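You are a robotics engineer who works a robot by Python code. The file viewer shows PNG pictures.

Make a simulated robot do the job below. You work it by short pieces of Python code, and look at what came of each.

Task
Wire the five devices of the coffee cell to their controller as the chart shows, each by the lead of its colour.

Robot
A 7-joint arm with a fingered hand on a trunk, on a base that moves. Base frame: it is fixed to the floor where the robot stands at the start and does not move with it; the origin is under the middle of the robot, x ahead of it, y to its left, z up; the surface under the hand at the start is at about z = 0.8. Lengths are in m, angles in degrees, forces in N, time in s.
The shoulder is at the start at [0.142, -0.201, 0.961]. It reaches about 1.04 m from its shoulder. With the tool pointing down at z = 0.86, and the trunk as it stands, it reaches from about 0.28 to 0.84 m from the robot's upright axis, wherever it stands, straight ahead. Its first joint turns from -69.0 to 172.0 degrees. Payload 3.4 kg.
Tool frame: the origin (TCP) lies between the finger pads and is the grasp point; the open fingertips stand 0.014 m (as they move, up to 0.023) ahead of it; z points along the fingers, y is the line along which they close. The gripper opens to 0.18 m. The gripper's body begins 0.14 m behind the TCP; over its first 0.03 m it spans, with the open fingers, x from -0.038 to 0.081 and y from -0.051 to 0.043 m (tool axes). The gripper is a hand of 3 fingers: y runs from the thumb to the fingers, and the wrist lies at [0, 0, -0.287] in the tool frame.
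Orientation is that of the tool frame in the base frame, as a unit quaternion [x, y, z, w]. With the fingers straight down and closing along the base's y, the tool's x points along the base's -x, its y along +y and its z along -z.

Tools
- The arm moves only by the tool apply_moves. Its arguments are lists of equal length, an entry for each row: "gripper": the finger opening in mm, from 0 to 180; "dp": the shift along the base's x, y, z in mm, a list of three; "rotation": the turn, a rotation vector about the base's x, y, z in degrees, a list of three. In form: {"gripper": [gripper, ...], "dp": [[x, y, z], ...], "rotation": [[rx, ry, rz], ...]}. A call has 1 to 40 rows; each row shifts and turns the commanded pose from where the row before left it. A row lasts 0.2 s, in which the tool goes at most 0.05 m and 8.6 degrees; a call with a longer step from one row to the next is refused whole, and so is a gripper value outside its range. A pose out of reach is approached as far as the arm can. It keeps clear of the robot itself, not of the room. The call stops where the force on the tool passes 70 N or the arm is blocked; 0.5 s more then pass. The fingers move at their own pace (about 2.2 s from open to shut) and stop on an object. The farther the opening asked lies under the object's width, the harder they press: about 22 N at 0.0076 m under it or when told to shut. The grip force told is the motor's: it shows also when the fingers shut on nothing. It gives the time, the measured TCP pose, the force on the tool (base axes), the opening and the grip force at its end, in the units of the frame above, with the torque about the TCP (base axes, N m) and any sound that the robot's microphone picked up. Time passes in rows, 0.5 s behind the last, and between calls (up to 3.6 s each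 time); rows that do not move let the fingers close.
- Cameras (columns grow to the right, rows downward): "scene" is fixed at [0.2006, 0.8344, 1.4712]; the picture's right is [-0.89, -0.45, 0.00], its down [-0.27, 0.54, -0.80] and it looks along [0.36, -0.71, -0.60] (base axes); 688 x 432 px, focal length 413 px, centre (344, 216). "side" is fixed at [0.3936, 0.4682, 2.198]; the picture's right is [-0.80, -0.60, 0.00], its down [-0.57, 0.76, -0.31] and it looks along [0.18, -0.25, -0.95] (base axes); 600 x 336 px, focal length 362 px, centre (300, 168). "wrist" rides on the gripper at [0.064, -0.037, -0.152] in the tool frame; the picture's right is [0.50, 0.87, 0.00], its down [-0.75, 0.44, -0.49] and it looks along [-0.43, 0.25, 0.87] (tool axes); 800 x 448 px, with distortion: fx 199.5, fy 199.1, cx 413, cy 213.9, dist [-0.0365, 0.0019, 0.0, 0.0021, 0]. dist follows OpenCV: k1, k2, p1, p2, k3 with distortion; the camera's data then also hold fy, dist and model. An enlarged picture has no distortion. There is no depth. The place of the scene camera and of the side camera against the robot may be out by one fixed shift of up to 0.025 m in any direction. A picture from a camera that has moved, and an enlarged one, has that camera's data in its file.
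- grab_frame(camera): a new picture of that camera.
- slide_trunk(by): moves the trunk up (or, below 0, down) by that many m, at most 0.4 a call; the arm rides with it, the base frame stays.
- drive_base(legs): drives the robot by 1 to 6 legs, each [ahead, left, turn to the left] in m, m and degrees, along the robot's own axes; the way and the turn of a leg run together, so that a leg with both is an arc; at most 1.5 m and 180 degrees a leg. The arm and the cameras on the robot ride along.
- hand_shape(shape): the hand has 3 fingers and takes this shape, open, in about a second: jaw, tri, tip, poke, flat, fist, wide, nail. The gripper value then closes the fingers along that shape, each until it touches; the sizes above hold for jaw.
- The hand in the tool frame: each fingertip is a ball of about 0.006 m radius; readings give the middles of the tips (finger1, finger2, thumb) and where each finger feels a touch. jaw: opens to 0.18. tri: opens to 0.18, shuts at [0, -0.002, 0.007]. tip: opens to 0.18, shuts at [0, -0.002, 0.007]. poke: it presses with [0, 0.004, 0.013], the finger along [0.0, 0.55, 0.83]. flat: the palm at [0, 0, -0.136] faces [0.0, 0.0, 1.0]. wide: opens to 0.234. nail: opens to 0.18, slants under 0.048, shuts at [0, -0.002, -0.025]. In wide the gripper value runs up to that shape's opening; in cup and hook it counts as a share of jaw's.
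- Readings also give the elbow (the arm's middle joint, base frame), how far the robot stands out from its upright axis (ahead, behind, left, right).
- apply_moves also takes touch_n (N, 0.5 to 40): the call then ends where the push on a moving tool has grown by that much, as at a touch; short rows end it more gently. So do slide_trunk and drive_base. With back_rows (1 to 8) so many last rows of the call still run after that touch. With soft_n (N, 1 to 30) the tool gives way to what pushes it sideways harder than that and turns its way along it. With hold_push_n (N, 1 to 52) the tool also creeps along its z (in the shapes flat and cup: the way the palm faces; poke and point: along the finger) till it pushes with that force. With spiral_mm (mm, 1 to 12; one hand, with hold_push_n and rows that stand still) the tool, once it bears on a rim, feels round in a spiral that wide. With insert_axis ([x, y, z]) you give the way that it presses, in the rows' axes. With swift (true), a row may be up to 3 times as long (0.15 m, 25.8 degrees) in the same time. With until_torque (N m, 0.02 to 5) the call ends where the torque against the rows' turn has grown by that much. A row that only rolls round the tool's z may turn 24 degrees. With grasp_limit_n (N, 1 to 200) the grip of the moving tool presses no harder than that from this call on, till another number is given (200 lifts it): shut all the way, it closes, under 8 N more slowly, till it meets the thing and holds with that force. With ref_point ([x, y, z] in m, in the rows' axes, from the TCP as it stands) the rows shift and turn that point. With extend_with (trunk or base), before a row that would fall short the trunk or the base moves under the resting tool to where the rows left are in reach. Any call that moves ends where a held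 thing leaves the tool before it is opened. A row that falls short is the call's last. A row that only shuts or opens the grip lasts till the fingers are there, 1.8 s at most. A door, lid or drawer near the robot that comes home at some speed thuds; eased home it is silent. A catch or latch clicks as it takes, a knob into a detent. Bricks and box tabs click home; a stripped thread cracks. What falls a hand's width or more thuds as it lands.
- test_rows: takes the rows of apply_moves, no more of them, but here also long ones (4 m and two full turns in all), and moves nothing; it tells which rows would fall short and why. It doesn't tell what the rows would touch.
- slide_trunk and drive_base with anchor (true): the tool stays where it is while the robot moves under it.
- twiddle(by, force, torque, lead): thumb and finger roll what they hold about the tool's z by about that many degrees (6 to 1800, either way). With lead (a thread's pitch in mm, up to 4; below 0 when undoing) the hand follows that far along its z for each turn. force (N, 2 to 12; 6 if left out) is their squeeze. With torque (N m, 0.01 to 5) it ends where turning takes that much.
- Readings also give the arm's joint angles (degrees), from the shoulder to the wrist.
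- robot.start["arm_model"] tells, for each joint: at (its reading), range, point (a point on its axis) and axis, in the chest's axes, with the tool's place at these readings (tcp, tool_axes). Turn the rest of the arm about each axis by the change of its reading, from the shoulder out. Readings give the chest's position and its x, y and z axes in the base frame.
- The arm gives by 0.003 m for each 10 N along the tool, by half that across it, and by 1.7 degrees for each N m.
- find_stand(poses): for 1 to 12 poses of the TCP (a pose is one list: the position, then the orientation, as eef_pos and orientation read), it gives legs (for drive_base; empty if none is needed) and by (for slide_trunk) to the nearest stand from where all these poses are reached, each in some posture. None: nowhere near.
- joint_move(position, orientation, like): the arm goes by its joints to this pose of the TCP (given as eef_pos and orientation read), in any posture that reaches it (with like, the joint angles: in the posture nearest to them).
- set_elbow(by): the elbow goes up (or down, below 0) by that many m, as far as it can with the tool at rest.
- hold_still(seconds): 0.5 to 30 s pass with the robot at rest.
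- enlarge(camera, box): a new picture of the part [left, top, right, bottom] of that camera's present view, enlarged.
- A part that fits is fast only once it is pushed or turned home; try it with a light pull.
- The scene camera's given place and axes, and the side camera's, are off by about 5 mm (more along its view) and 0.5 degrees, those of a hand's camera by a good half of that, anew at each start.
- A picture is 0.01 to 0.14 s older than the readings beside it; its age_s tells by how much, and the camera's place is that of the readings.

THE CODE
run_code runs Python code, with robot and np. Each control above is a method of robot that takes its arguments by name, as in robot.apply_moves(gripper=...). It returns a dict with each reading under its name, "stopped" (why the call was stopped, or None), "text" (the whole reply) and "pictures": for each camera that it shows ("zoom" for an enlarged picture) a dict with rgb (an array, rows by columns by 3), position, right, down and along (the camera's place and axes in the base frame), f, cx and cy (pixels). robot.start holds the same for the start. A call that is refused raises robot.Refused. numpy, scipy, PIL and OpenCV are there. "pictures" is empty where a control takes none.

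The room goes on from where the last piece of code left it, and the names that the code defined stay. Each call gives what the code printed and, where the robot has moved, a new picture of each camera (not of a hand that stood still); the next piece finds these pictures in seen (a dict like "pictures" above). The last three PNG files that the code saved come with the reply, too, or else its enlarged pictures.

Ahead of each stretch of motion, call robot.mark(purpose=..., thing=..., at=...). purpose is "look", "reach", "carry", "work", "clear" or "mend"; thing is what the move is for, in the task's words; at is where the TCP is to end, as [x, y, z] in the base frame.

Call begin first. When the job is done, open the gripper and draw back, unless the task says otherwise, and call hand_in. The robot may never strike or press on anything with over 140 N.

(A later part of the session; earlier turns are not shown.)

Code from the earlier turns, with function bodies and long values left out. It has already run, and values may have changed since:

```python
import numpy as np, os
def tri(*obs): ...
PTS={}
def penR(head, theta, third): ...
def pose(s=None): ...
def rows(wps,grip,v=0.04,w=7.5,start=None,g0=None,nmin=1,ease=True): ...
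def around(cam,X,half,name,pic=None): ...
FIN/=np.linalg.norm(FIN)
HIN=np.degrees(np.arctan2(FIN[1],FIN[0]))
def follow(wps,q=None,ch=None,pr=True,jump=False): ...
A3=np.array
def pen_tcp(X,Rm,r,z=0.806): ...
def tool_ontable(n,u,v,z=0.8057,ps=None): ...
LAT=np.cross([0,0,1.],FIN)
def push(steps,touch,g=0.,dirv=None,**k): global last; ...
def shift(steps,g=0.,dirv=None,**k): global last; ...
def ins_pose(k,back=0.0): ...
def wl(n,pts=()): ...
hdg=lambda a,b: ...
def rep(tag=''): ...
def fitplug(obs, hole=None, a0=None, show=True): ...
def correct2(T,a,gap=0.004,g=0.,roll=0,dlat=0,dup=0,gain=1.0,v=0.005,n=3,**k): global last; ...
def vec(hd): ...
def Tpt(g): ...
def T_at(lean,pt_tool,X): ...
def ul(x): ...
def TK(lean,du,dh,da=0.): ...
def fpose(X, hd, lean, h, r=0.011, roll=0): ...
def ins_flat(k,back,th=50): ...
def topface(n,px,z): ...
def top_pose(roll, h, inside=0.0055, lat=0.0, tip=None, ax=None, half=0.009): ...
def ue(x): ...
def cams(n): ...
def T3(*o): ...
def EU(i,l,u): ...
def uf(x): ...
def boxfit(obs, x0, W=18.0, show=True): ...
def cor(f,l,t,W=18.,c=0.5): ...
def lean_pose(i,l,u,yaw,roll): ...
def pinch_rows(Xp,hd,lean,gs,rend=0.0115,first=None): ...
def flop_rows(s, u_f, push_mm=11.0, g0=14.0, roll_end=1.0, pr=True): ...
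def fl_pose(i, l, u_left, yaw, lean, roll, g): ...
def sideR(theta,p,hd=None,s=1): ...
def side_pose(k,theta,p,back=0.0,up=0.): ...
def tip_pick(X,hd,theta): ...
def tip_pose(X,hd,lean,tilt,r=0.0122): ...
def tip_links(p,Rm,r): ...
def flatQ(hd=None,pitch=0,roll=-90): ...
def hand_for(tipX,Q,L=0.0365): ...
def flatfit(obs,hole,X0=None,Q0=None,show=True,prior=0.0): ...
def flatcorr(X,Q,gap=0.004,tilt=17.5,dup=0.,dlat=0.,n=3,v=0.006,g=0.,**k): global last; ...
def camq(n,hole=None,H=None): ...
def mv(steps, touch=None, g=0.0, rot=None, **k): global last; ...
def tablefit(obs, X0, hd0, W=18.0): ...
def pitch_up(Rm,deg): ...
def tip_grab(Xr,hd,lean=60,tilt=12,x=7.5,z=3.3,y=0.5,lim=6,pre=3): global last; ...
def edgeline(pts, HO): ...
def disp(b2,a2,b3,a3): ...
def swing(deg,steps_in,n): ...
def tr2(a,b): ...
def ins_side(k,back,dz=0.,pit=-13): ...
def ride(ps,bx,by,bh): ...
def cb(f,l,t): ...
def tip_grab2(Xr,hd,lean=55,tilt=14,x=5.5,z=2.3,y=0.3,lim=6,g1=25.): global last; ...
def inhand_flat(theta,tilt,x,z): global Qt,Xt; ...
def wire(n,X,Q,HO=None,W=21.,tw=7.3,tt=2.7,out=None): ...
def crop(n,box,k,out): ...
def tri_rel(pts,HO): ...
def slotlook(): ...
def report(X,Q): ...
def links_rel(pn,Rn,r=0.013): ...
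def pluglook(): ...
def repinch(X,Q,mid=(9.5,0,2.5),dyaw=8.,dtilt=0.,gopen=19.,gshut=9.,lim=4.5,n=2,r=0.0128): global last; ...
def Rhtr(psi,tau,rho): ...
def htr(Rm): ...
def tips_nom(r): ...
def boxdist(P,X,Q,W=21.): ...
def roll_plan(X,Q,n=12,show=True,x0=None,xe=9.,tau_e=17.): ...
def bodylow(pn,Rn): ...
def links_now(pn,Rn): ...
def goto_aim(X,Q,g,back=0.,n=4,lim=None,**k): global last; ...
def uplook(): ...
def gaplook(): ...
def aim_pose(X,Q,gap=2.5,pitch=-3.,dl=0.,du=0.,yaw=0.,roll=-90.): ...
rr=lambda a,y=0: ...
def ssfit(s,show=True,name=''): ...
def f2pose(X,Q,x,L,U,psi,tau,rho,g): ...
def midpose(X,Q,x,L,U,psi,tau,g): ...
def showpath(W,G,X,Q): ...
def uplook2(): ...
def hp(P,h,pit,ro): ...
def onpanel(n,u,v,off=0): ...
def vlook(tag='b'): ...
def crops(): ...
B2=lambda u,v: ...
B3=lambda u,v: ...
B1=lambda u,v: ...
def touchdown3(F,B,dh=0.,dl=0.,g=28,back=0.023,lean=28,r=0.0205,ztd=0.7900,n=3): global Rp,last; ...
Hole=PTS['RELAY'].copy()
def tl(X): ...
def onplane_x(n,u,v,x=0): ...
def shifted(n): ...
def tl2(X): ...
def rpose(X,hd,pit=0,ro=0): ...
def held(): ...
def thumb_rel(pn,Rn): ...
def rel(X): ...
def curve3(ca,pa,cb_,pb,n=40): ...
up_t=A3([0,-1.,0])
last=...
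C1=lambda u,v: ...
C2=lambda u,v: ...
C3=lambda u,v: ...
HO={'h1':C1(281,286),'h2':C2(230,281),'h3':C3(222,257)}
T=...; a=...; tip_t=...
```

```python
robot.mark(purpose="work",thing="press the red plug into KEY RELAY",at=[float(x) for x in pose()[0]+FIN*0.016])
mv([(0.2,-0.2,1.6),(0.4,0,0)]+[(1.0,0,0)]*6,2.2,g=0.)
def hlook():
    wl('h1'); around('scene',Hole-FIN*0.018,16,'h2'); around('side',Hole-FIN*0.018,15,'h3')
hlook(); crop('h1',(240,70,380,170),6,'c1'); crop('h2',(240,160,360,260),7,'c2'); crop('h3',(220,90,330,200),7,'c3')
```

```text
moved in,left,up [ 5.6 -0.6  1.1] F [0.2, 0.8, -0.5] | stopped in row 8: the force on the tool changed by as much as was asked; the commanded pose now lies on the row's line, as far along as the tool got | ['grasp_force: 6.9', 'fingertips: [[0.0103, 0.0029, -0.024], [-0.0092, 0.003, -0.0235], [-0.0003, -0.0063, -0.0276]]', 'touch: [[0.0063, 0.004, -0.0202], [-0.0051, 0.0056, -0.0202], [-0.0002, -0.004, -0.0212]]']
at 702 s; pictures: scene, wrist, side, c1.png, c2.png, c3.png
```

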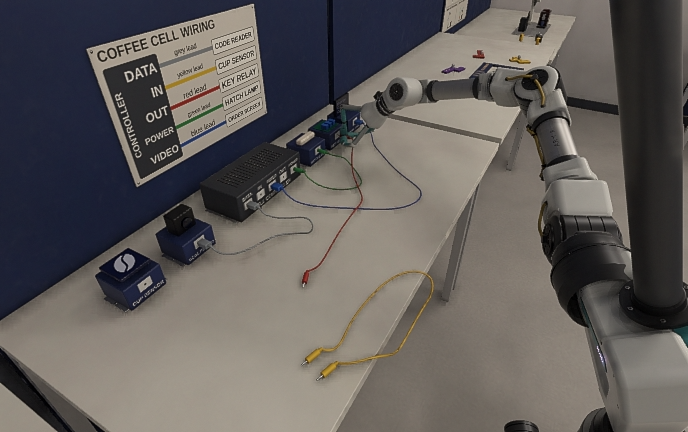

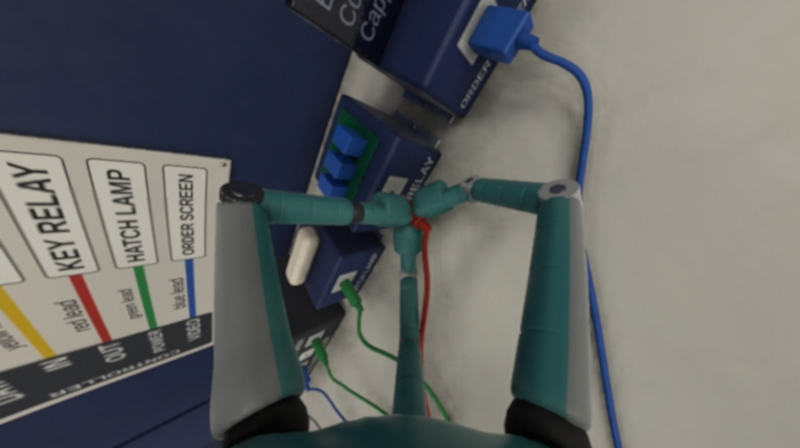

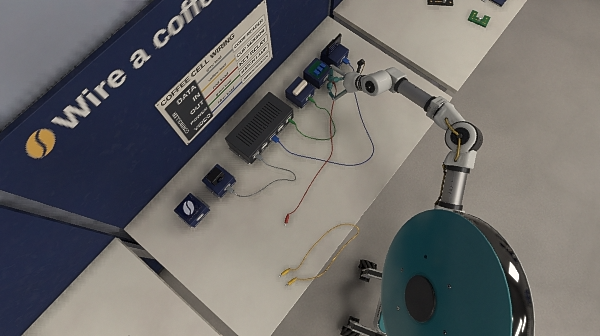

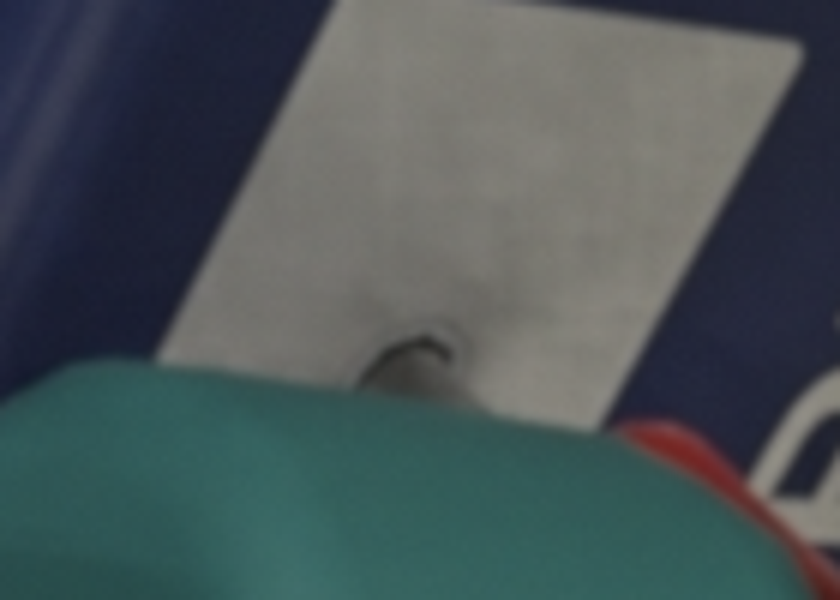

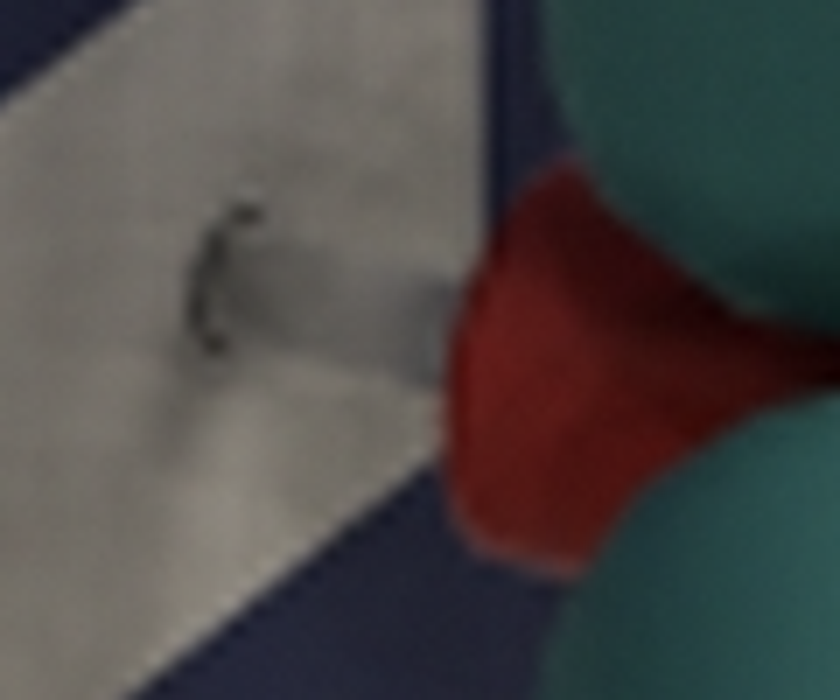

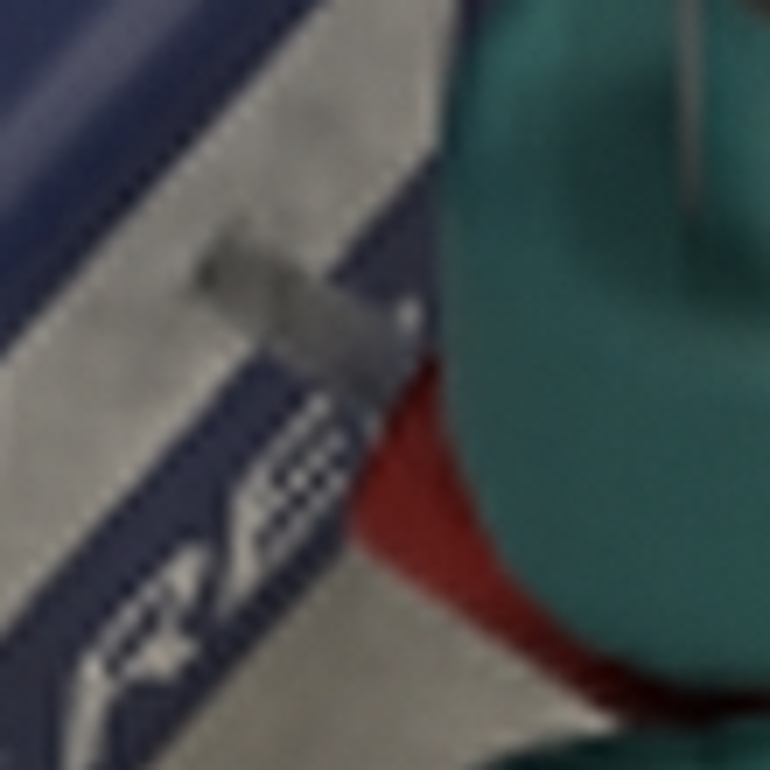

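```python
push([1.3]*8,4,grasp_limit_n=8)
hlook(); crop('h2',(240,160,360,260),7,'c2')
```

```text
moved in,left,up [ 0.6 -0.7  0. ] F [1.5, -0.3, 0.9] | stopped in row 5: the force on the tool changed by as much as was asked; the commanded pose now lies on the row's line, as far along as the tool got | ['opening: 0.0051', 'grasp_force: 8.2', 'fingertips: [[0.0099, 0.0016, -0.0236], [-0.0092, 0.003, -0.0235], [0.0003, -0.0051, -0.0276]]', 'touch: [[0.0063, 0.0047, -0.0205], [-0.0062, 0.0039, -0.0193], [-0.0002, -0.0034, -0.0204]]']
at 704 s; pictures: scene, wrist, side, h2.png, h3.png, c2.png
```

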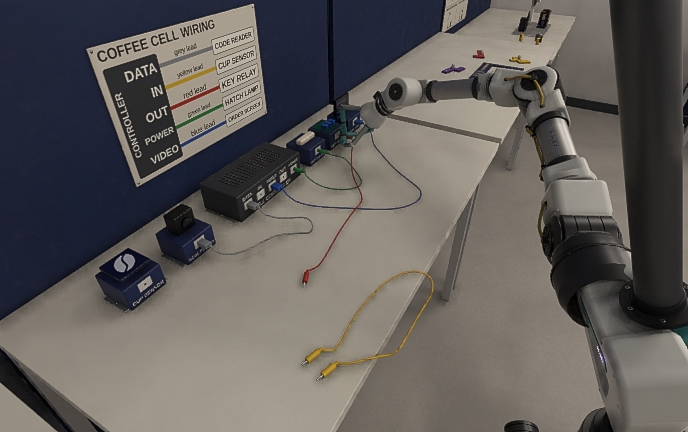

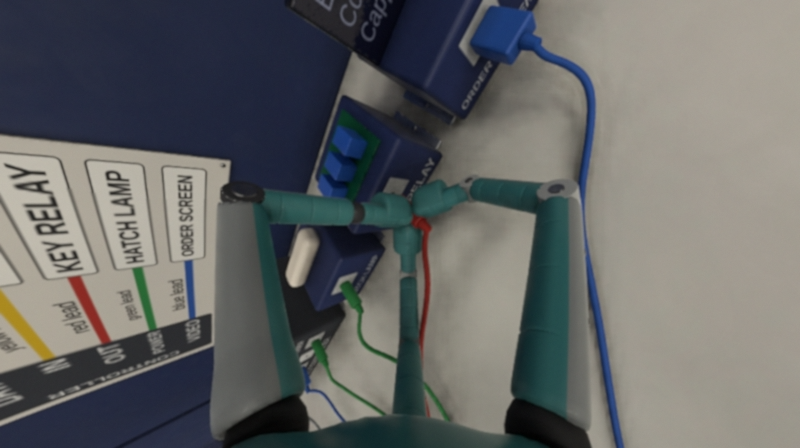

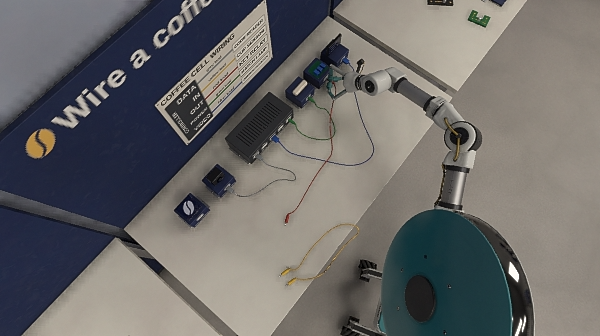

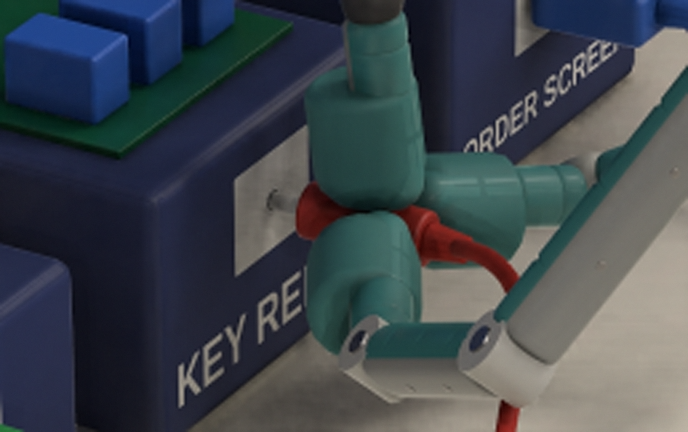

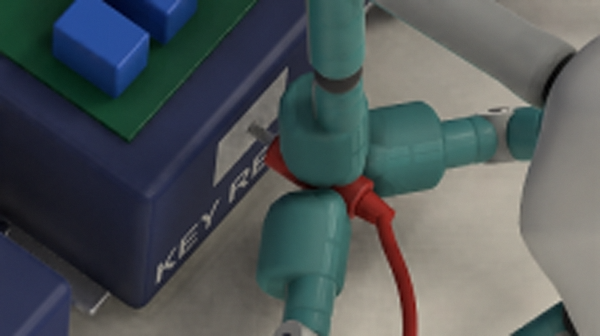

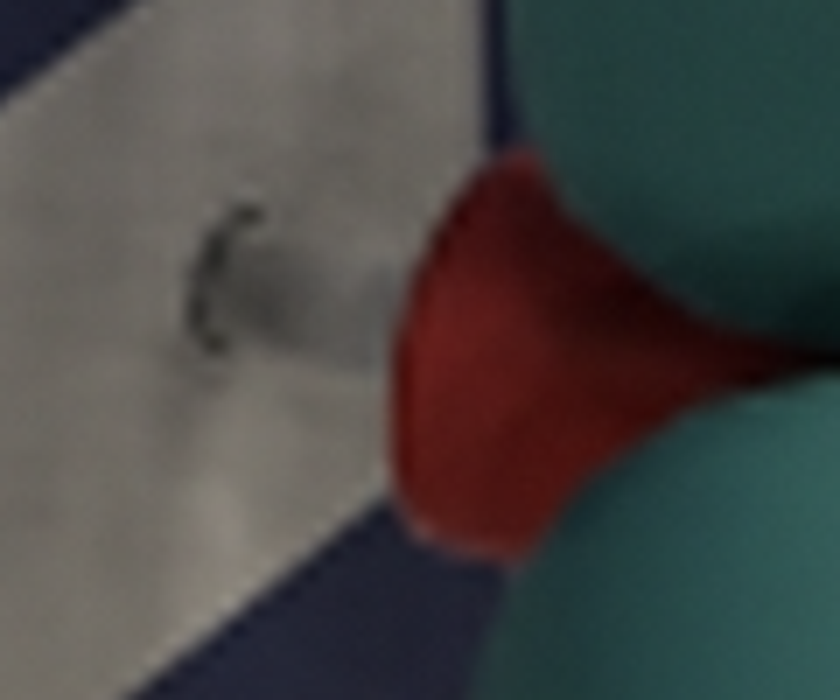

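```python
push([1.5]*10,16,grasp_limit_n=16)
hlook(); crop('h2',(240,160,360,260),7,'c2')
```

```text
moved in,left,up [11.4 -0.6  1.1] F [-10.5, 0.8, 0.2] | None | ['opening: 0.0037', 'grasp_force: 16.2', 'fingertips: [[0.0101, 0.0025, -0.024], [-0.0108, 0.0048, -0.0242], [-0.0005, -0.0023, -0.0301]]', 'touch: [[0.0052, 0.0065, -0.0193], [-0.0068, 0.0064, -0.0194], [-0.0016, 0.0002, -0.024]]', 'heard: snap']
at 707 s; pictures: scene, wrist, side, h2.png, h3.png, c2.png
```

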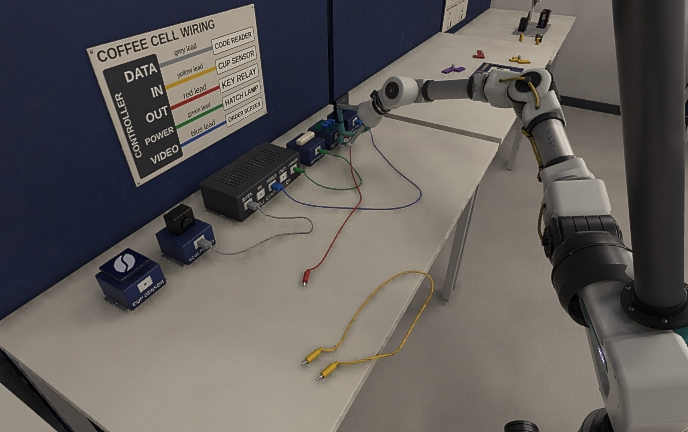

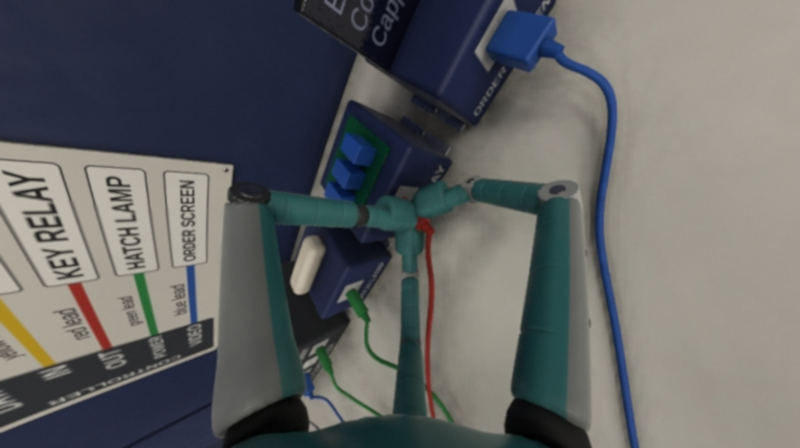

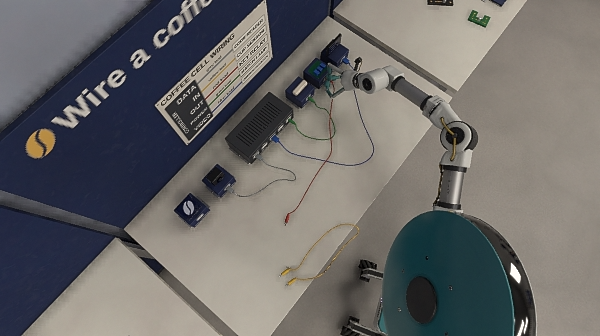

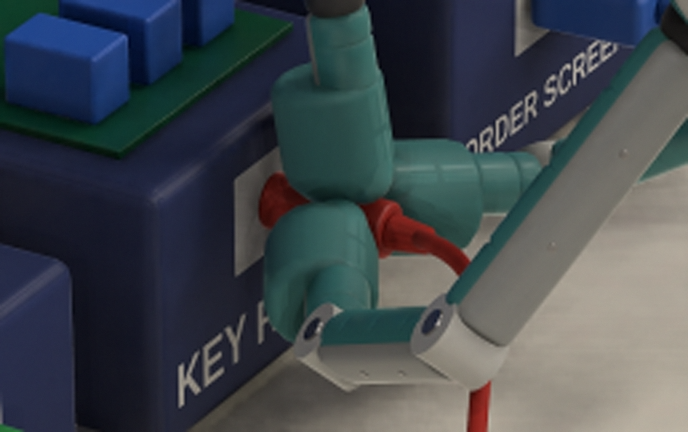

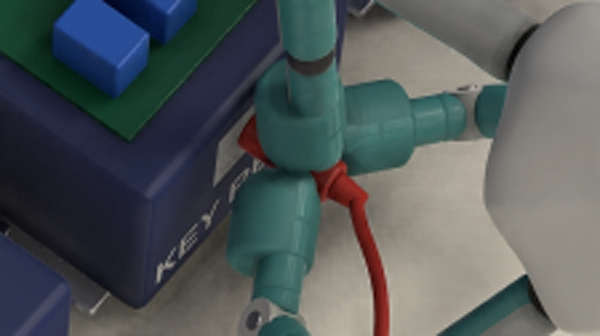

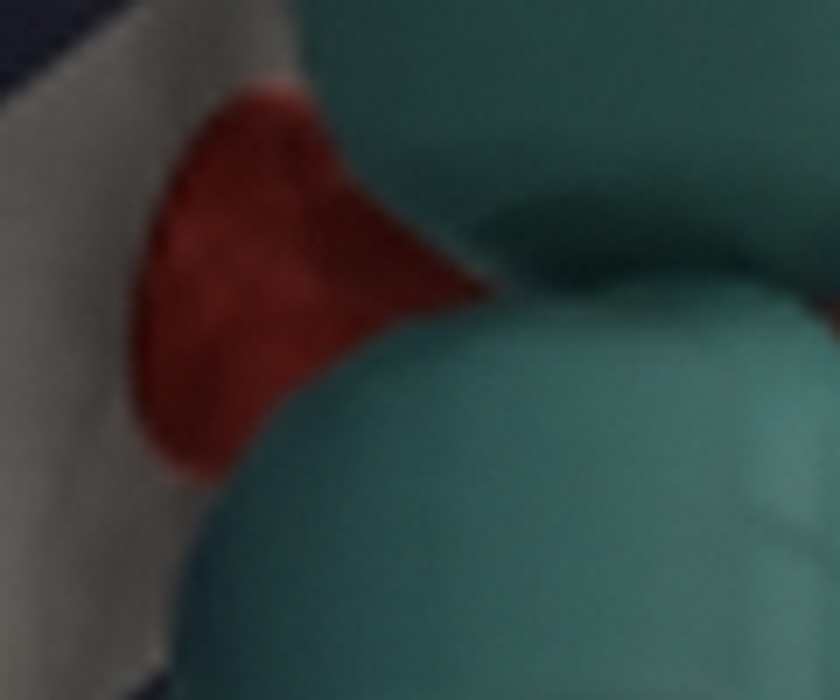

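```python
shift([-2.5,-2.5,-2.2,0,0],grasp_limit_n=14)
around('scene',Hole-FIN*0.018,16,'h2')
Xl=A3([0.53,0.30,0.806]); around('scene',Xl,36,'r2'); around('side',Xl,30,'r3')
```

```text
moved in,left,up [-0.5  0.9  0.9] F [4.6, 1.3, -0.6] [4.55, 0.4, -0.26] | None | ['grasp_force: 14.3', 'fingertips: [[0.0101, 0.0025, -0.024], [-0.0095, 0.0032, -0.0241], [0.0002, -0.0041, -0.0277]]', 'touch: [[0.0048, 0.0037, -0.0189], [-0.0057, 0.0045, -0.0192], [0.0003, -0.0028, -0.0215]]']
at 708 s; pictures: scene, wrist, side, h2.png, r2.png, r3.png
```

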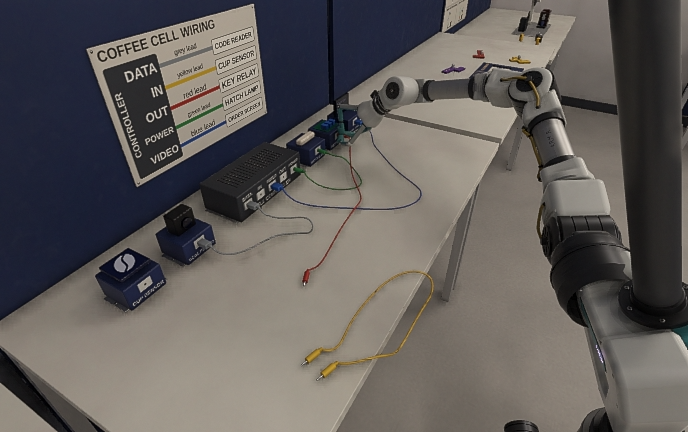

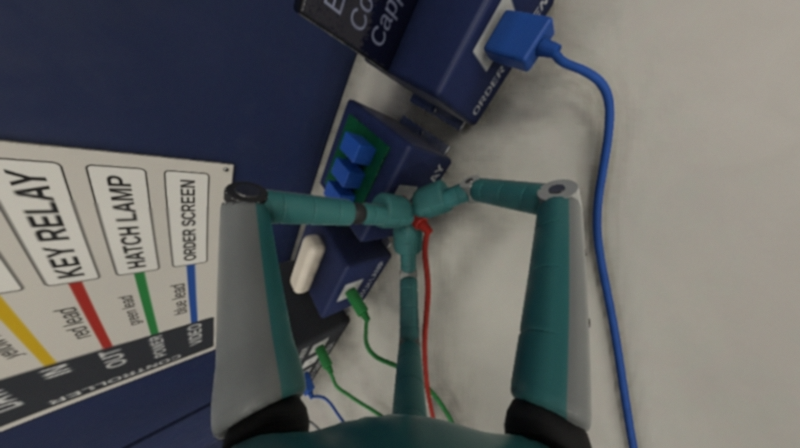

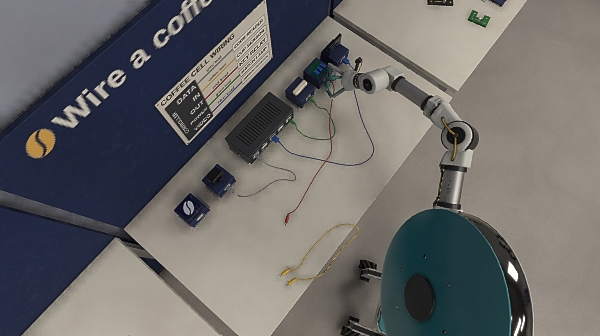

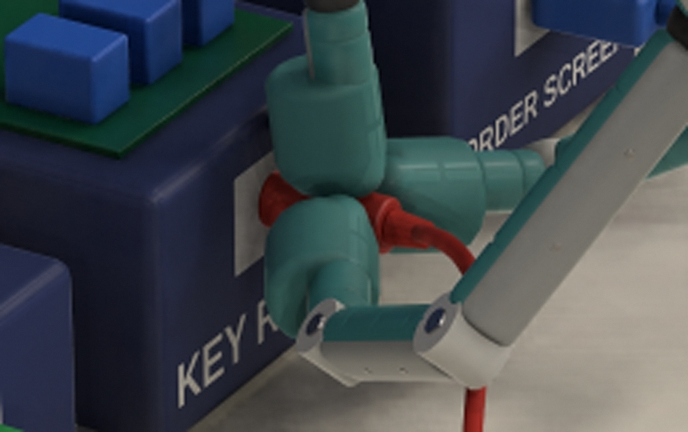

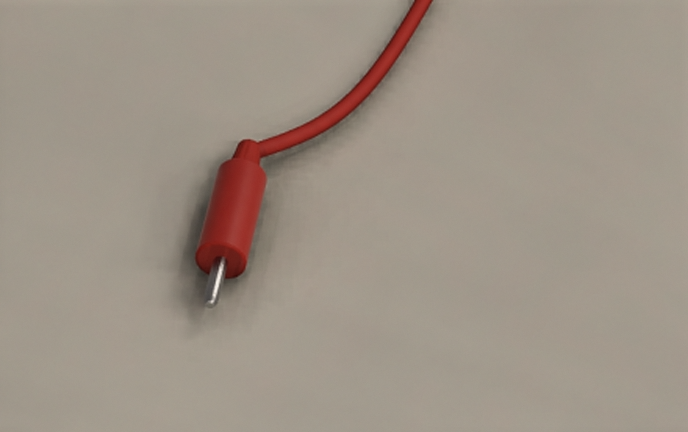

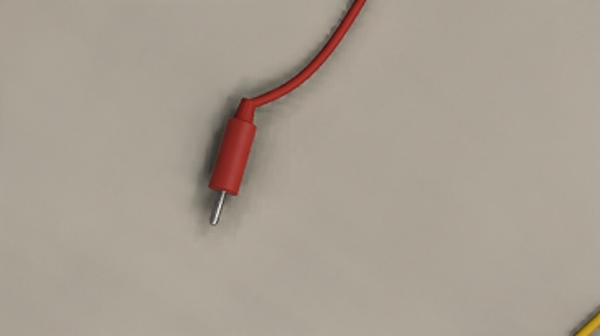

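```python
def fitround(n2,n3,pts):
    P={}
    for k,(a_,b_) in pts.items():
        P[k],e=tri((cams(n2),*a_),(cams(n3),*b_)); print(k,P[k].round(4),e,round(np.linalg.norm(P[k]-P['t'])*1000,1))
    P['h']=hdg(P['t'],P['c']); print('heading',round(P['h'],1)); return P
P=fitround('r2','r3',dict(t=((211,305),(214,224)),f=((221,261),(223,191)),c=((250,144),(248,99))))
def hover_for(P,up=0.02,dh=0):
    fv,lv=vec(P['h']); Rp=penR(P['h']+dh,28,'thumb'); return (pen_tcp(P['f']-fv*0.026,Rp,0.0205,0.808)+A3([0,0,up]),Rp)
def release_rows(g=28):
    p0,R0=pose(); up=A3([0,0,1.])
    r1=dict(gripper=[13.,19.,24.,float(g)],dp=[list(FIN*1.3),list(-FIN*3.5+up*1.5),list(-FIN*6+up*5),list(-FIN*9+up*11)],rotation=[[0,0,0]]*4)
    return r1,(p0+np.sum(r1['dp'],0)/1000,R0)
hovR=hover_for(P); r1,st=release_rows()
W=[(st[0]-FIN*0.03+LAT*0.02+A3([0,0,0.04]),penR(6,44,'thumb')),(A3([0.62,0.0,0.91]),penR(55,35,'thumb')),(hovR[0]+A3([0.012,-0.05,0.05]),penR(P['h']-10,29,'thumb')),hovR]
Hs=PTS['OUT']; a_t=penR(0,28,'thumb').T@A3([1.,0,0]); 
o=follow(W+[(A3([0.6,0.2,0.9]),penR(70,30,'thumb')),(A3([0.68,0.08,0.88]),penR(25,36,'thumb')),ins_pose('OUT',0.03),ins_pose('OUT',-0.004)])
r2=rows(W,28,v=0.04,w=7,start=st); rw={k:r1[k]+r2[k] for k in r1}; print(len(rw['dp']),robot.test_rows(**rw)['text'])
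```

```text
t [0.5433 0.3365 0.8039] [0.2, 0.2] 0.0
f [0.5483 0.3242 0.8044] [0.2, 0.2] 13.3
c [0.5621 0.2893 0.8052] [0.2, 0.2] 50.8
heading 111.7
[ 32. 114. -29.  69. -39.  41. -30.] err 0.0 margin 33 elbow [ 0.18 -0.22  1.11] wrist [ 0.54 -0.27  1.09]
[ 34. 112. -12.  85. -42.  67. -52.] err 0.0 margin 33 elbow [ 0.18 -0.22  1.1 ] wrist [ 0.53 -0.13  1.15]
[-13. 129.  29.  90. -30.  67. -75.] err 0.0 margin 18 elbow [ 0.32 -0.1   1.15] wrist [0.59 0.13 1.11]
[-25. 133.  38.  89. -33.  65. -80.] err 0.0 margin 14 elbow [ 0.36 -0.07  1.12] wrist [0.6  0.19 1.06]
[ -2. 119.  29.  93. -46.  65. -41.] err 0.0 margin 20 elbow [ 0.27 -0.16  1.12] wrist [0.55 0.07 1.15]
[ 11. 113.  16.  95. -71.  54.   4.] err 0.0 margin 31 elbow [ 0.23 -0.19  1.11] wrist [0.53 0.01 1.11]
[  -0.  122.   15.   98. -107.   39.   62.] err 0.0 margin 25 elbow [ 0.27 -0.15  1.14] wrist [0.54 0.04 1.01]
[  -7.  122.   20.   91. -104.   37.   57.] err 0.0 margin 25 elbow [ 0.29 -0.14  1.13] wrist [0.58 0.04 1.01]
24 every row is in reach
fingertips at the last pose, as now bent (base frame): [[0.562, 0.309, 0.83], [0.543, 0.302, 0.83], [0.551, 0.31, 0.837]]
at 708 s; pictures: scene, wrist, side
```

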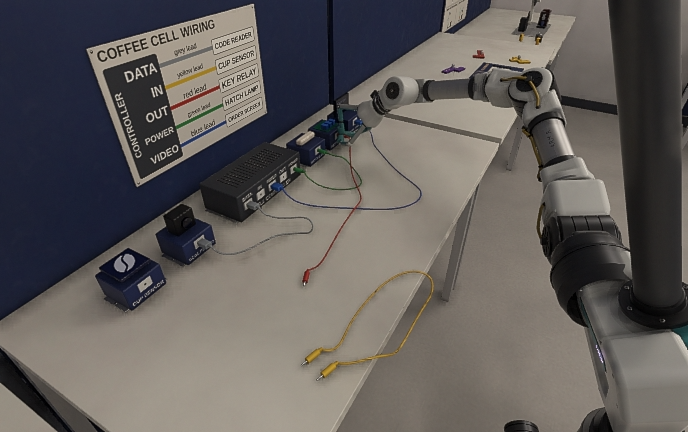

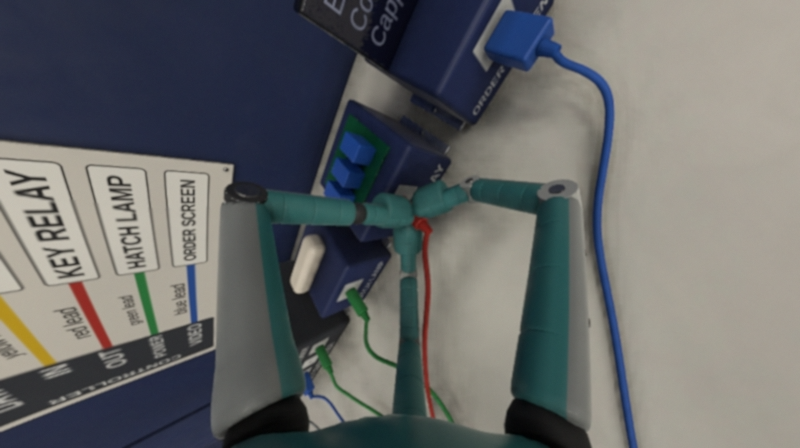

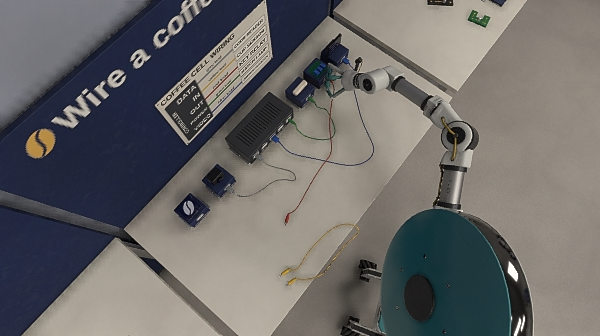

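```python
def leave_and_reach(thing_left,thing_next,W,g=28,v=0.04,w=7,n_clear=7):
    global last
    r1,st=release_rows(g); r2=rows(W,g,v=v,w=w,start=st,ease=True); rw={k:r1[k]+r2[k] for k in r1}
    robot.mark(purpose="clear",thing=thing_left,at=[float(x) for x in pose()[0]+np.sum(rw['dp'][:n_clear],0)/1000])
    last=robot.apply_moves(**{k:x[:n_clear] for k,x in rw.items()},grasp_limit_n=200); rep('clear')
    if last['stopped']: return
    robot.mark(purpose="reach",thing=thing_next,at=[float(x) for x in W[-1][0]-A3([0,0,0.02])])
    last=robot.apply_moves(**rows(W[1:],g,v=v,w=w)); rep('hover'); print(last['joint angles'])
leave_and_reach("red plug in KEY RELAY","second plug of the red lead",W)
around('scene',PTS['RELAY']-FIN*0.02,20,'v2'); wl('w1',[P['f'],P['c']])
```

```text
clear None [0.7192, -0.2341, 0.89] [0.1, -0.1, 0.1] ['clock: 709.7', 'opening: 0.0277', 'grasp_force: 0.1', 'fingertips: [[0.0179, 0.0096, -0.0241], [-0.0178, 0.0097, -0.0249], [0.0003, -0.0201, -0.0252]]']
hover None [0.5496, 0.3207, 0.8136] [-0.4, 0.3, -0.9] ['clock: 714.0', 'opening: 0.0278', 'grasp_force: 0.1', 'fingertips: [[0.0179, 0.0096, -0.0241], [-0.0178, 0.0097, -0.0249], [0.0003, -0.0201, -0.0252]]']
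[-19.2, 137.2, 27.7, 90.3, -24.7, 62.1, -85.4]
at 714 s; pictures: scene, wrist, side, v2.png, w1.png
```

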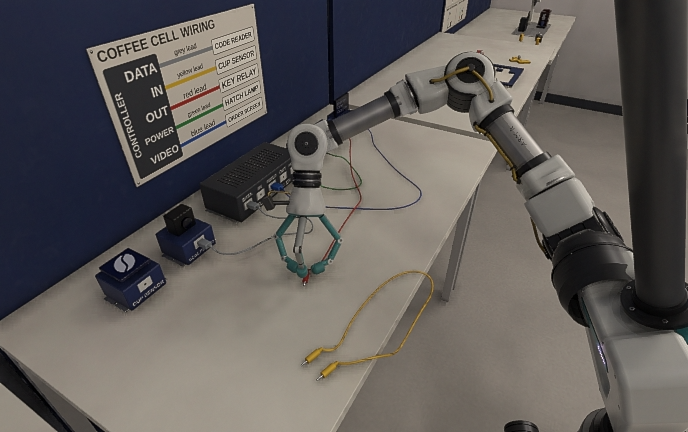

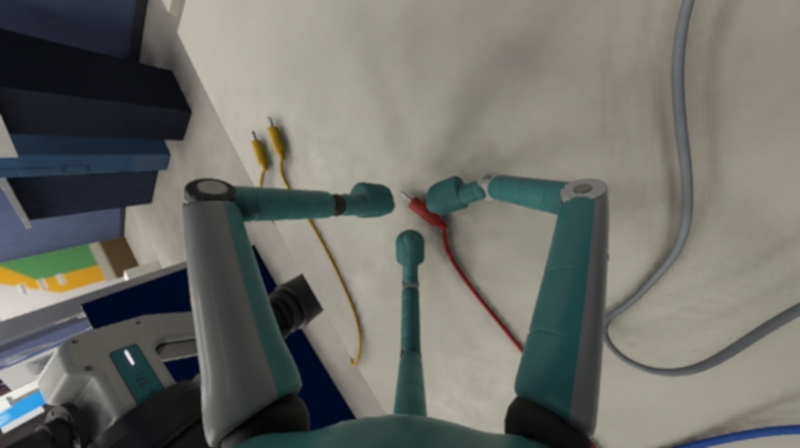

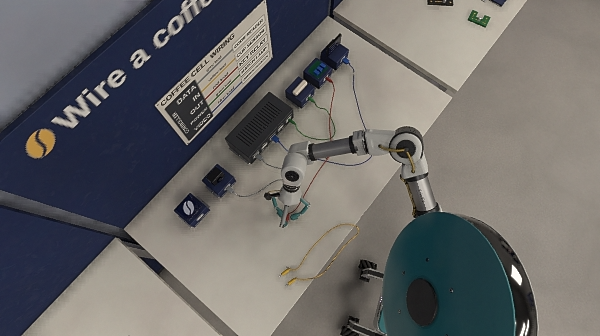

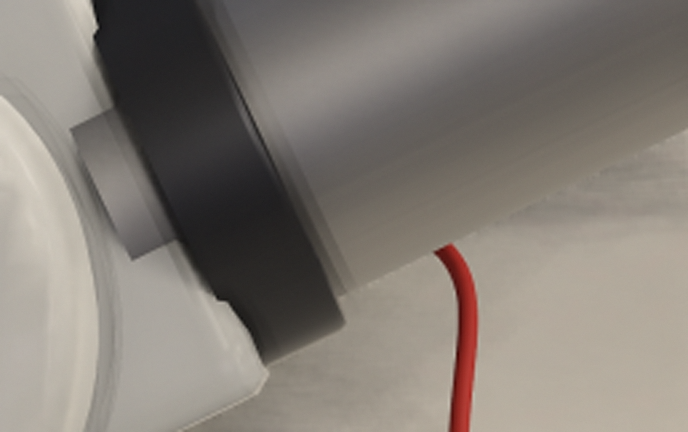

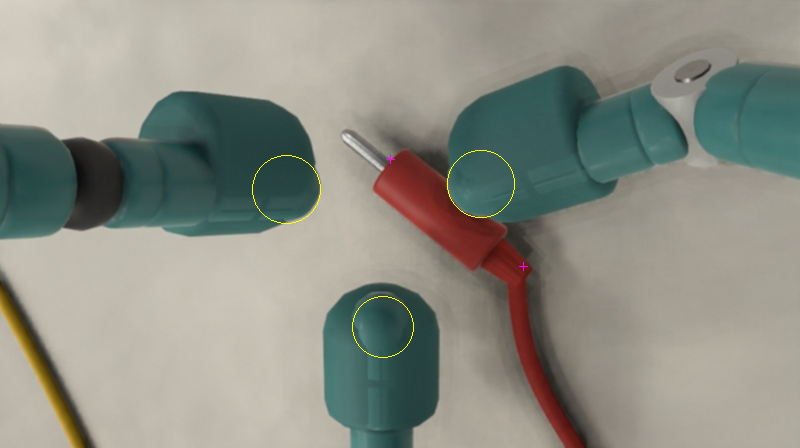

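```python
F=tool_ontable('w1',389,169,0.8050); B=tool_ontable('w1',524,277,0.8053); print(F,B,hdg(F,B))
touchdown3(F,B,dh=0,dl=0.0)
wl('w1')
```

```text
[0.547  0.3225 0.805 ] [0.561  0.2874 0.8053] 111.61594123780691
heading 111.6 corr [ -0.6  -3.1 -22.7] [ 0.  -0.2 -0.3]
down stopped in row 7: the force on the tool changed by as much as was asked; the commanded pose now lies on the row's line, as far along as the tool got [0.5501, 0.3171, 0.7901] [0.0, 0.5, 2.0] ['clock: 716.0', 'opening: 0.028', 'grasp_force: 0.2', 'fingertips: [[0.0176, 0.0094, -0.0251], [-0.0169, 0.0101, -0.0254], [0.0003, -0.0201, -0.0252]]', 'touch: [[0.0237, 0.0171, -0.02], [-0.0237, 0.0183, -0.0196], -]']
at 716 s; pictures: scene, wrist, side, w1.png
```

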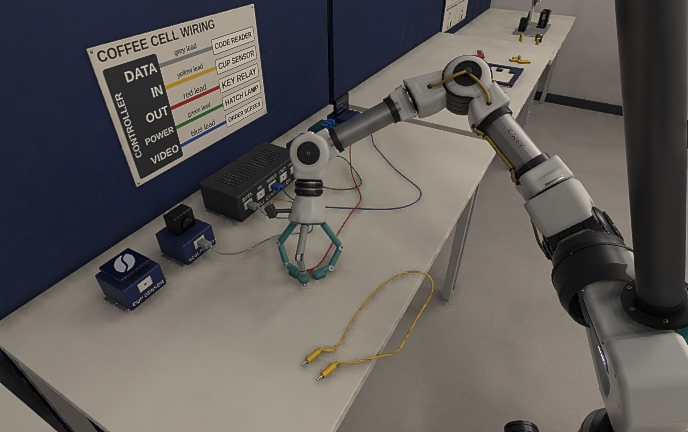

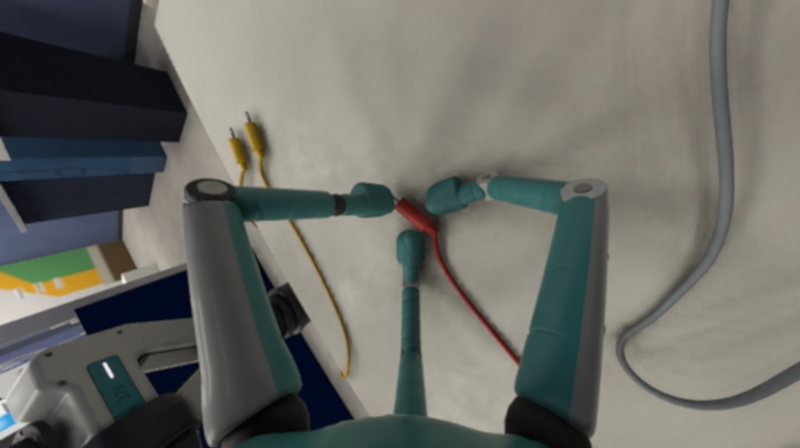

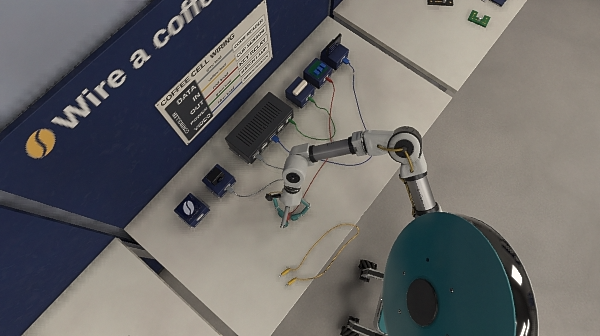

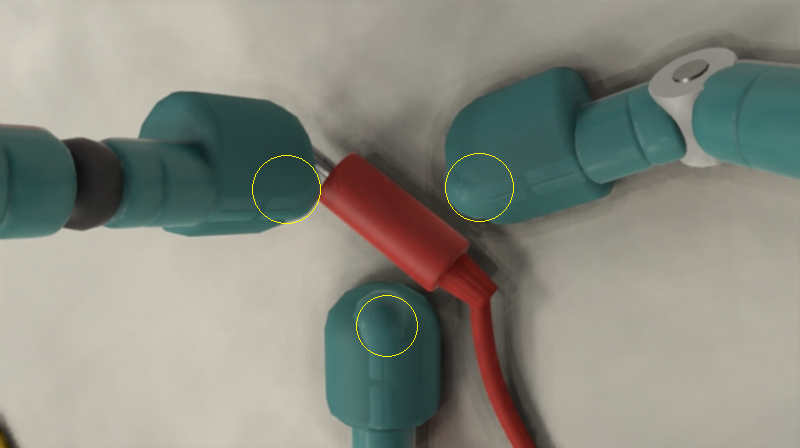

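```python
def close8(fv,fw=-0.3):
    global last
    gs=(23,18,13,0,0,0); dz=[-.9,-.8,-.6,0,0,0]
    last=robot.apply_moves(gripper=[float(g) for g in gs],dp=[list(fv*(fw if i<2 else 0)+A3([0,0,z])) for i,z in enumerate(dz)],rotation=[[0,0,0]]*6,grasp_limit_n=8); rep('closed')
def set_theta(th):
    global a_t,up_t,tip_t
    a_t=penR(0,th,'thumb').T@A3([1.,0,0]); up_t=A3([0,-1.,0]); tip_t=A3([0,0.005,-0.021])+a_t*0.037
fv,lv=vec(P['h']); close8(fv); wl('w0')
Hole=PTS['OUT'].copy(); set_theta(40)
robot.mark(purpose="carry",thing="second plug of the red lead to OUT",at=[float(x) for x in rpose(Hole,HIN)[0]])
if all(t is not None for t in last['touch']):
    last=robot.apply_moves(gripper=[0.]*6,dp=[[0,0,z] for z in (1.5,3,5,7,8,7)],rotation=[[0,0,0]]*6); rep('lifted')
wl('w1'); around('scene',pose()[0],24,'w2s'); around('side',pose()[0],22,'w3s')
```

```text
closed None [0.5495, 0.3168, 0.7876] [0.1, 0.4, 1.2] ['clock: 717.8', 'opening: 0.0149', 'grasp_force: 7.7', 'fingertips: [[0.0108, 0.0055, -0.0259], [-0.0113, 0.0054, -0.0266], [-0.0005, -0.0116, -0.0284]]', 'touch: [[0.0048, 0.0069, -0.0222], [-0.0044, 0.006, -0.0216], [0.0, -0.0099, -0.0207]]']
lifted None [0.5521, 0.3152, 0.8191] [-0.3, 0.1, 0.1] ['clock: 720.4', 'opening: 0.014', 'grasp_force: 8.2', 'fingertips: [[0.0113, 0.006, -0.0256], [-0.0096, 0.0055, -0.0261], [0.0003, -0.0118, -0.0262]]', 'touch: [[0.0052, 0.0074, -0.0223], [-0.0044, 0.0074, -0.0219], [0.0015, -0.0095, -0.0199]]']
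at 720 s; pictures: scene, wrist, side, w1.png, w2s.png, w3s.png
```

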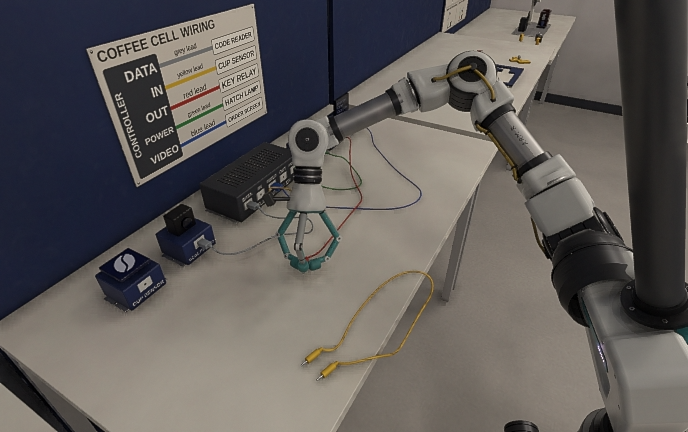

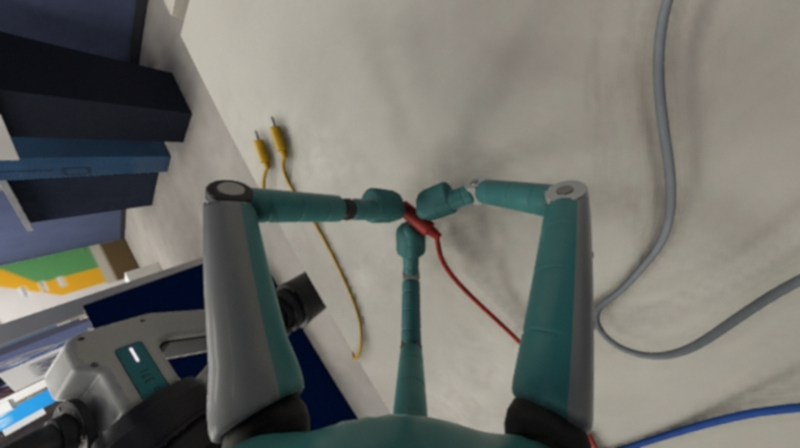

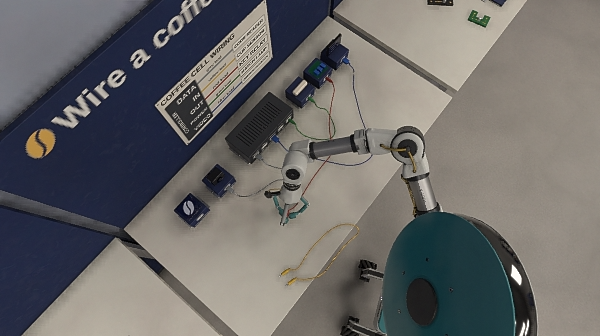

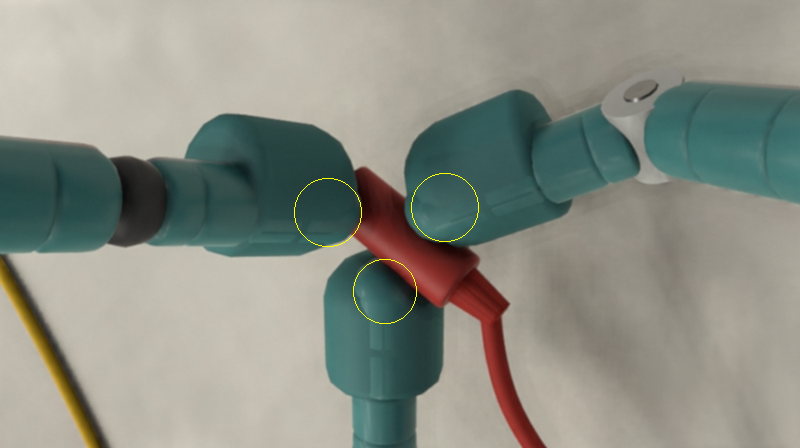

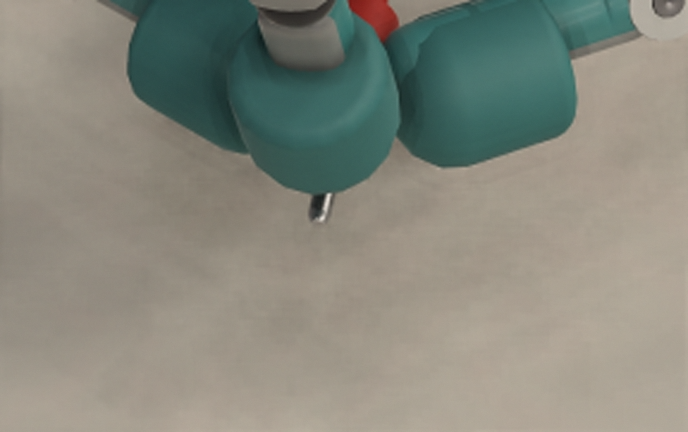

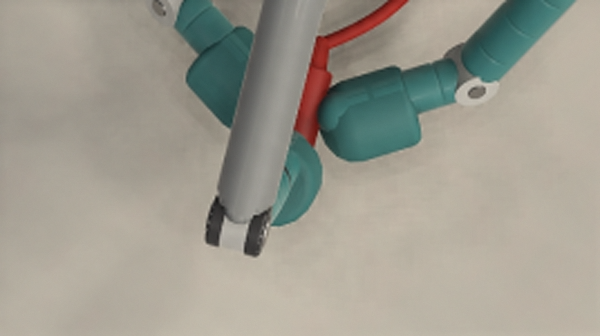

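```python
T,a,tip_t,a_t=fitplug([('w1',499,313,50.5),('w1',461,279,41),('w2s',318,217,0),('w3s',322,40,50.5),('w3s',315,68,41)],None,a0=pose()[1]@penR(0,28,'thumb').T@A3([1.,0,0]))
for t in list(last['touch'])+list(last['fingertips']):
    v=A3(t)-tip_t; s=-v@a_t; w=v+a_t*s; print('s',round(s*1000,1),'radial',round(np.linalg.norm(w)*1000,1),(w*1000).round(1))
wl('w1'); around('scene',pose()[0]+A3([0.005,-0.01,0.02]),24,'w2s')
```

```text
tool tip [  1.1 -20.1  -5.6] axis [ 0.011 -0.866  0.5  ] theta 30.0 rms 0.58
in,left,up [-262.3  284.9   -5.2] yaw 113.3 pitch -2.1
s 32.1 radial 4.6 [ 4.5 -0.3 -0.6]
s 32.0 radial 5.1 [-5.1 -0.2 -0.2]
s 16.3 radial 7.1 [ 0.6 -3.5 -6.1]
s 32.5 radial 11.4 [10.6 -2.  -3.7]
s 32.6 radial 11.4 [-10.3  -2.6  -4.2]
s 17.5 radial 13.7 [ -0.6  -6.8 -11.8]
at 720 s; pictures: w1.png, w2s.png
```

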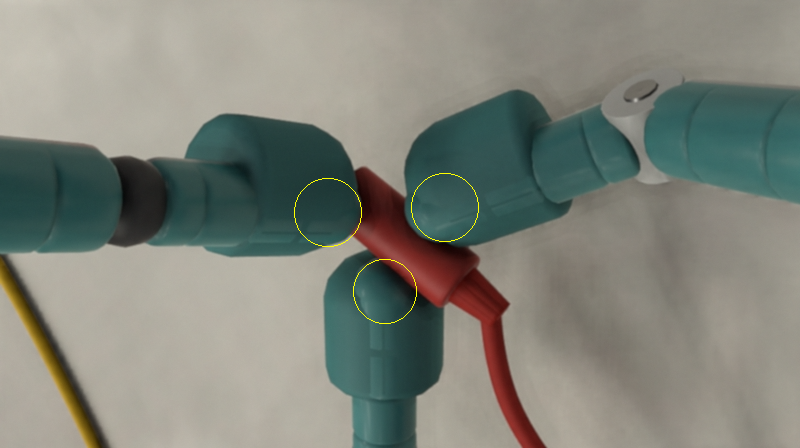

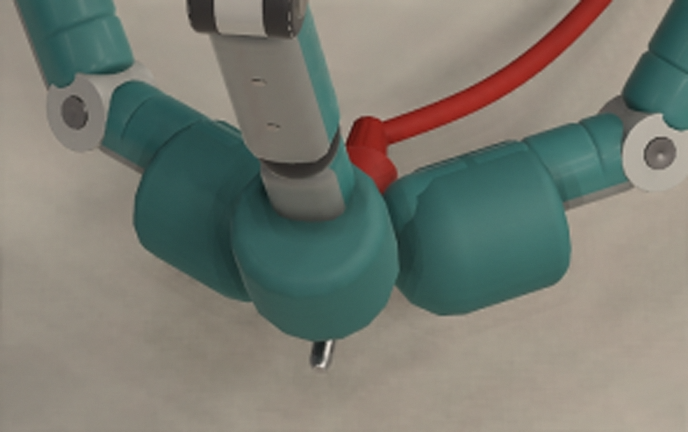

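```python
robot.mark(purpose="mend",thing="second red plug: grip it nearer its rear",at=[float(x) for x in pose()[0]-A3([0,0,0.031])-fv*0.005])
last=robot.apply_moves(gripper=[0.]*8,dp=[[0,0,z] for z in (-4,-9,-9,-5,-2.5,-1,-1,-1)],rotation=[[0,0,0]]*8,touch_n=2.5); rep('down')
dp=[A3([0,0,0.9]),-fv*2.5+A3([0,0,0.2]),-fv*3.0,A3([0,0,0.])]
last=robot.apply_moves(gripper=[20.]*4,dp=[list(x) for x in dp],rotation=[[0,0,0]]*4); rep('slid')
wl('w1')
```

```text
down stopped in row 8: the force on the tool changed by as much as was asked; the commanded pose now lies on the row's line, as far along as the tool got [0.5505, 0.3161, 0.7887] [0.3, 0.1, 1.5] ['clock: 723.1', 'opening: 0.0138', 'grasp_force: 8.4', 'fingertips: [[0.0109, 0.0053, -0.0264], [-0.0096, 0.0055, -0.0261], [0.0003, -0.0118, -0.0262]]', 'touch: [[0.0043, 0.0062, -0.0224], [-0.005, 0.0071, -0.0223], [-0.0002, -0.0086, -0.0204]]']
slid None [0.5521, 0.3104, 0.7888] [-1.0, 0.9, 0.2] ['clock: 724.6', 'opening: 0.0192', 'grasp_force: 0.1', 'fingertips: [[0.0141, 0.0084, -0.0251], [-0.013, 0.0079, -0.0255], [0.0006, -0.0161, -0.0255]]', 'touch: [-, [-0.0196, 0.0151, -0.0186], -]']
at 725 s; pictures: scene, wrist, side, w1.png
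```

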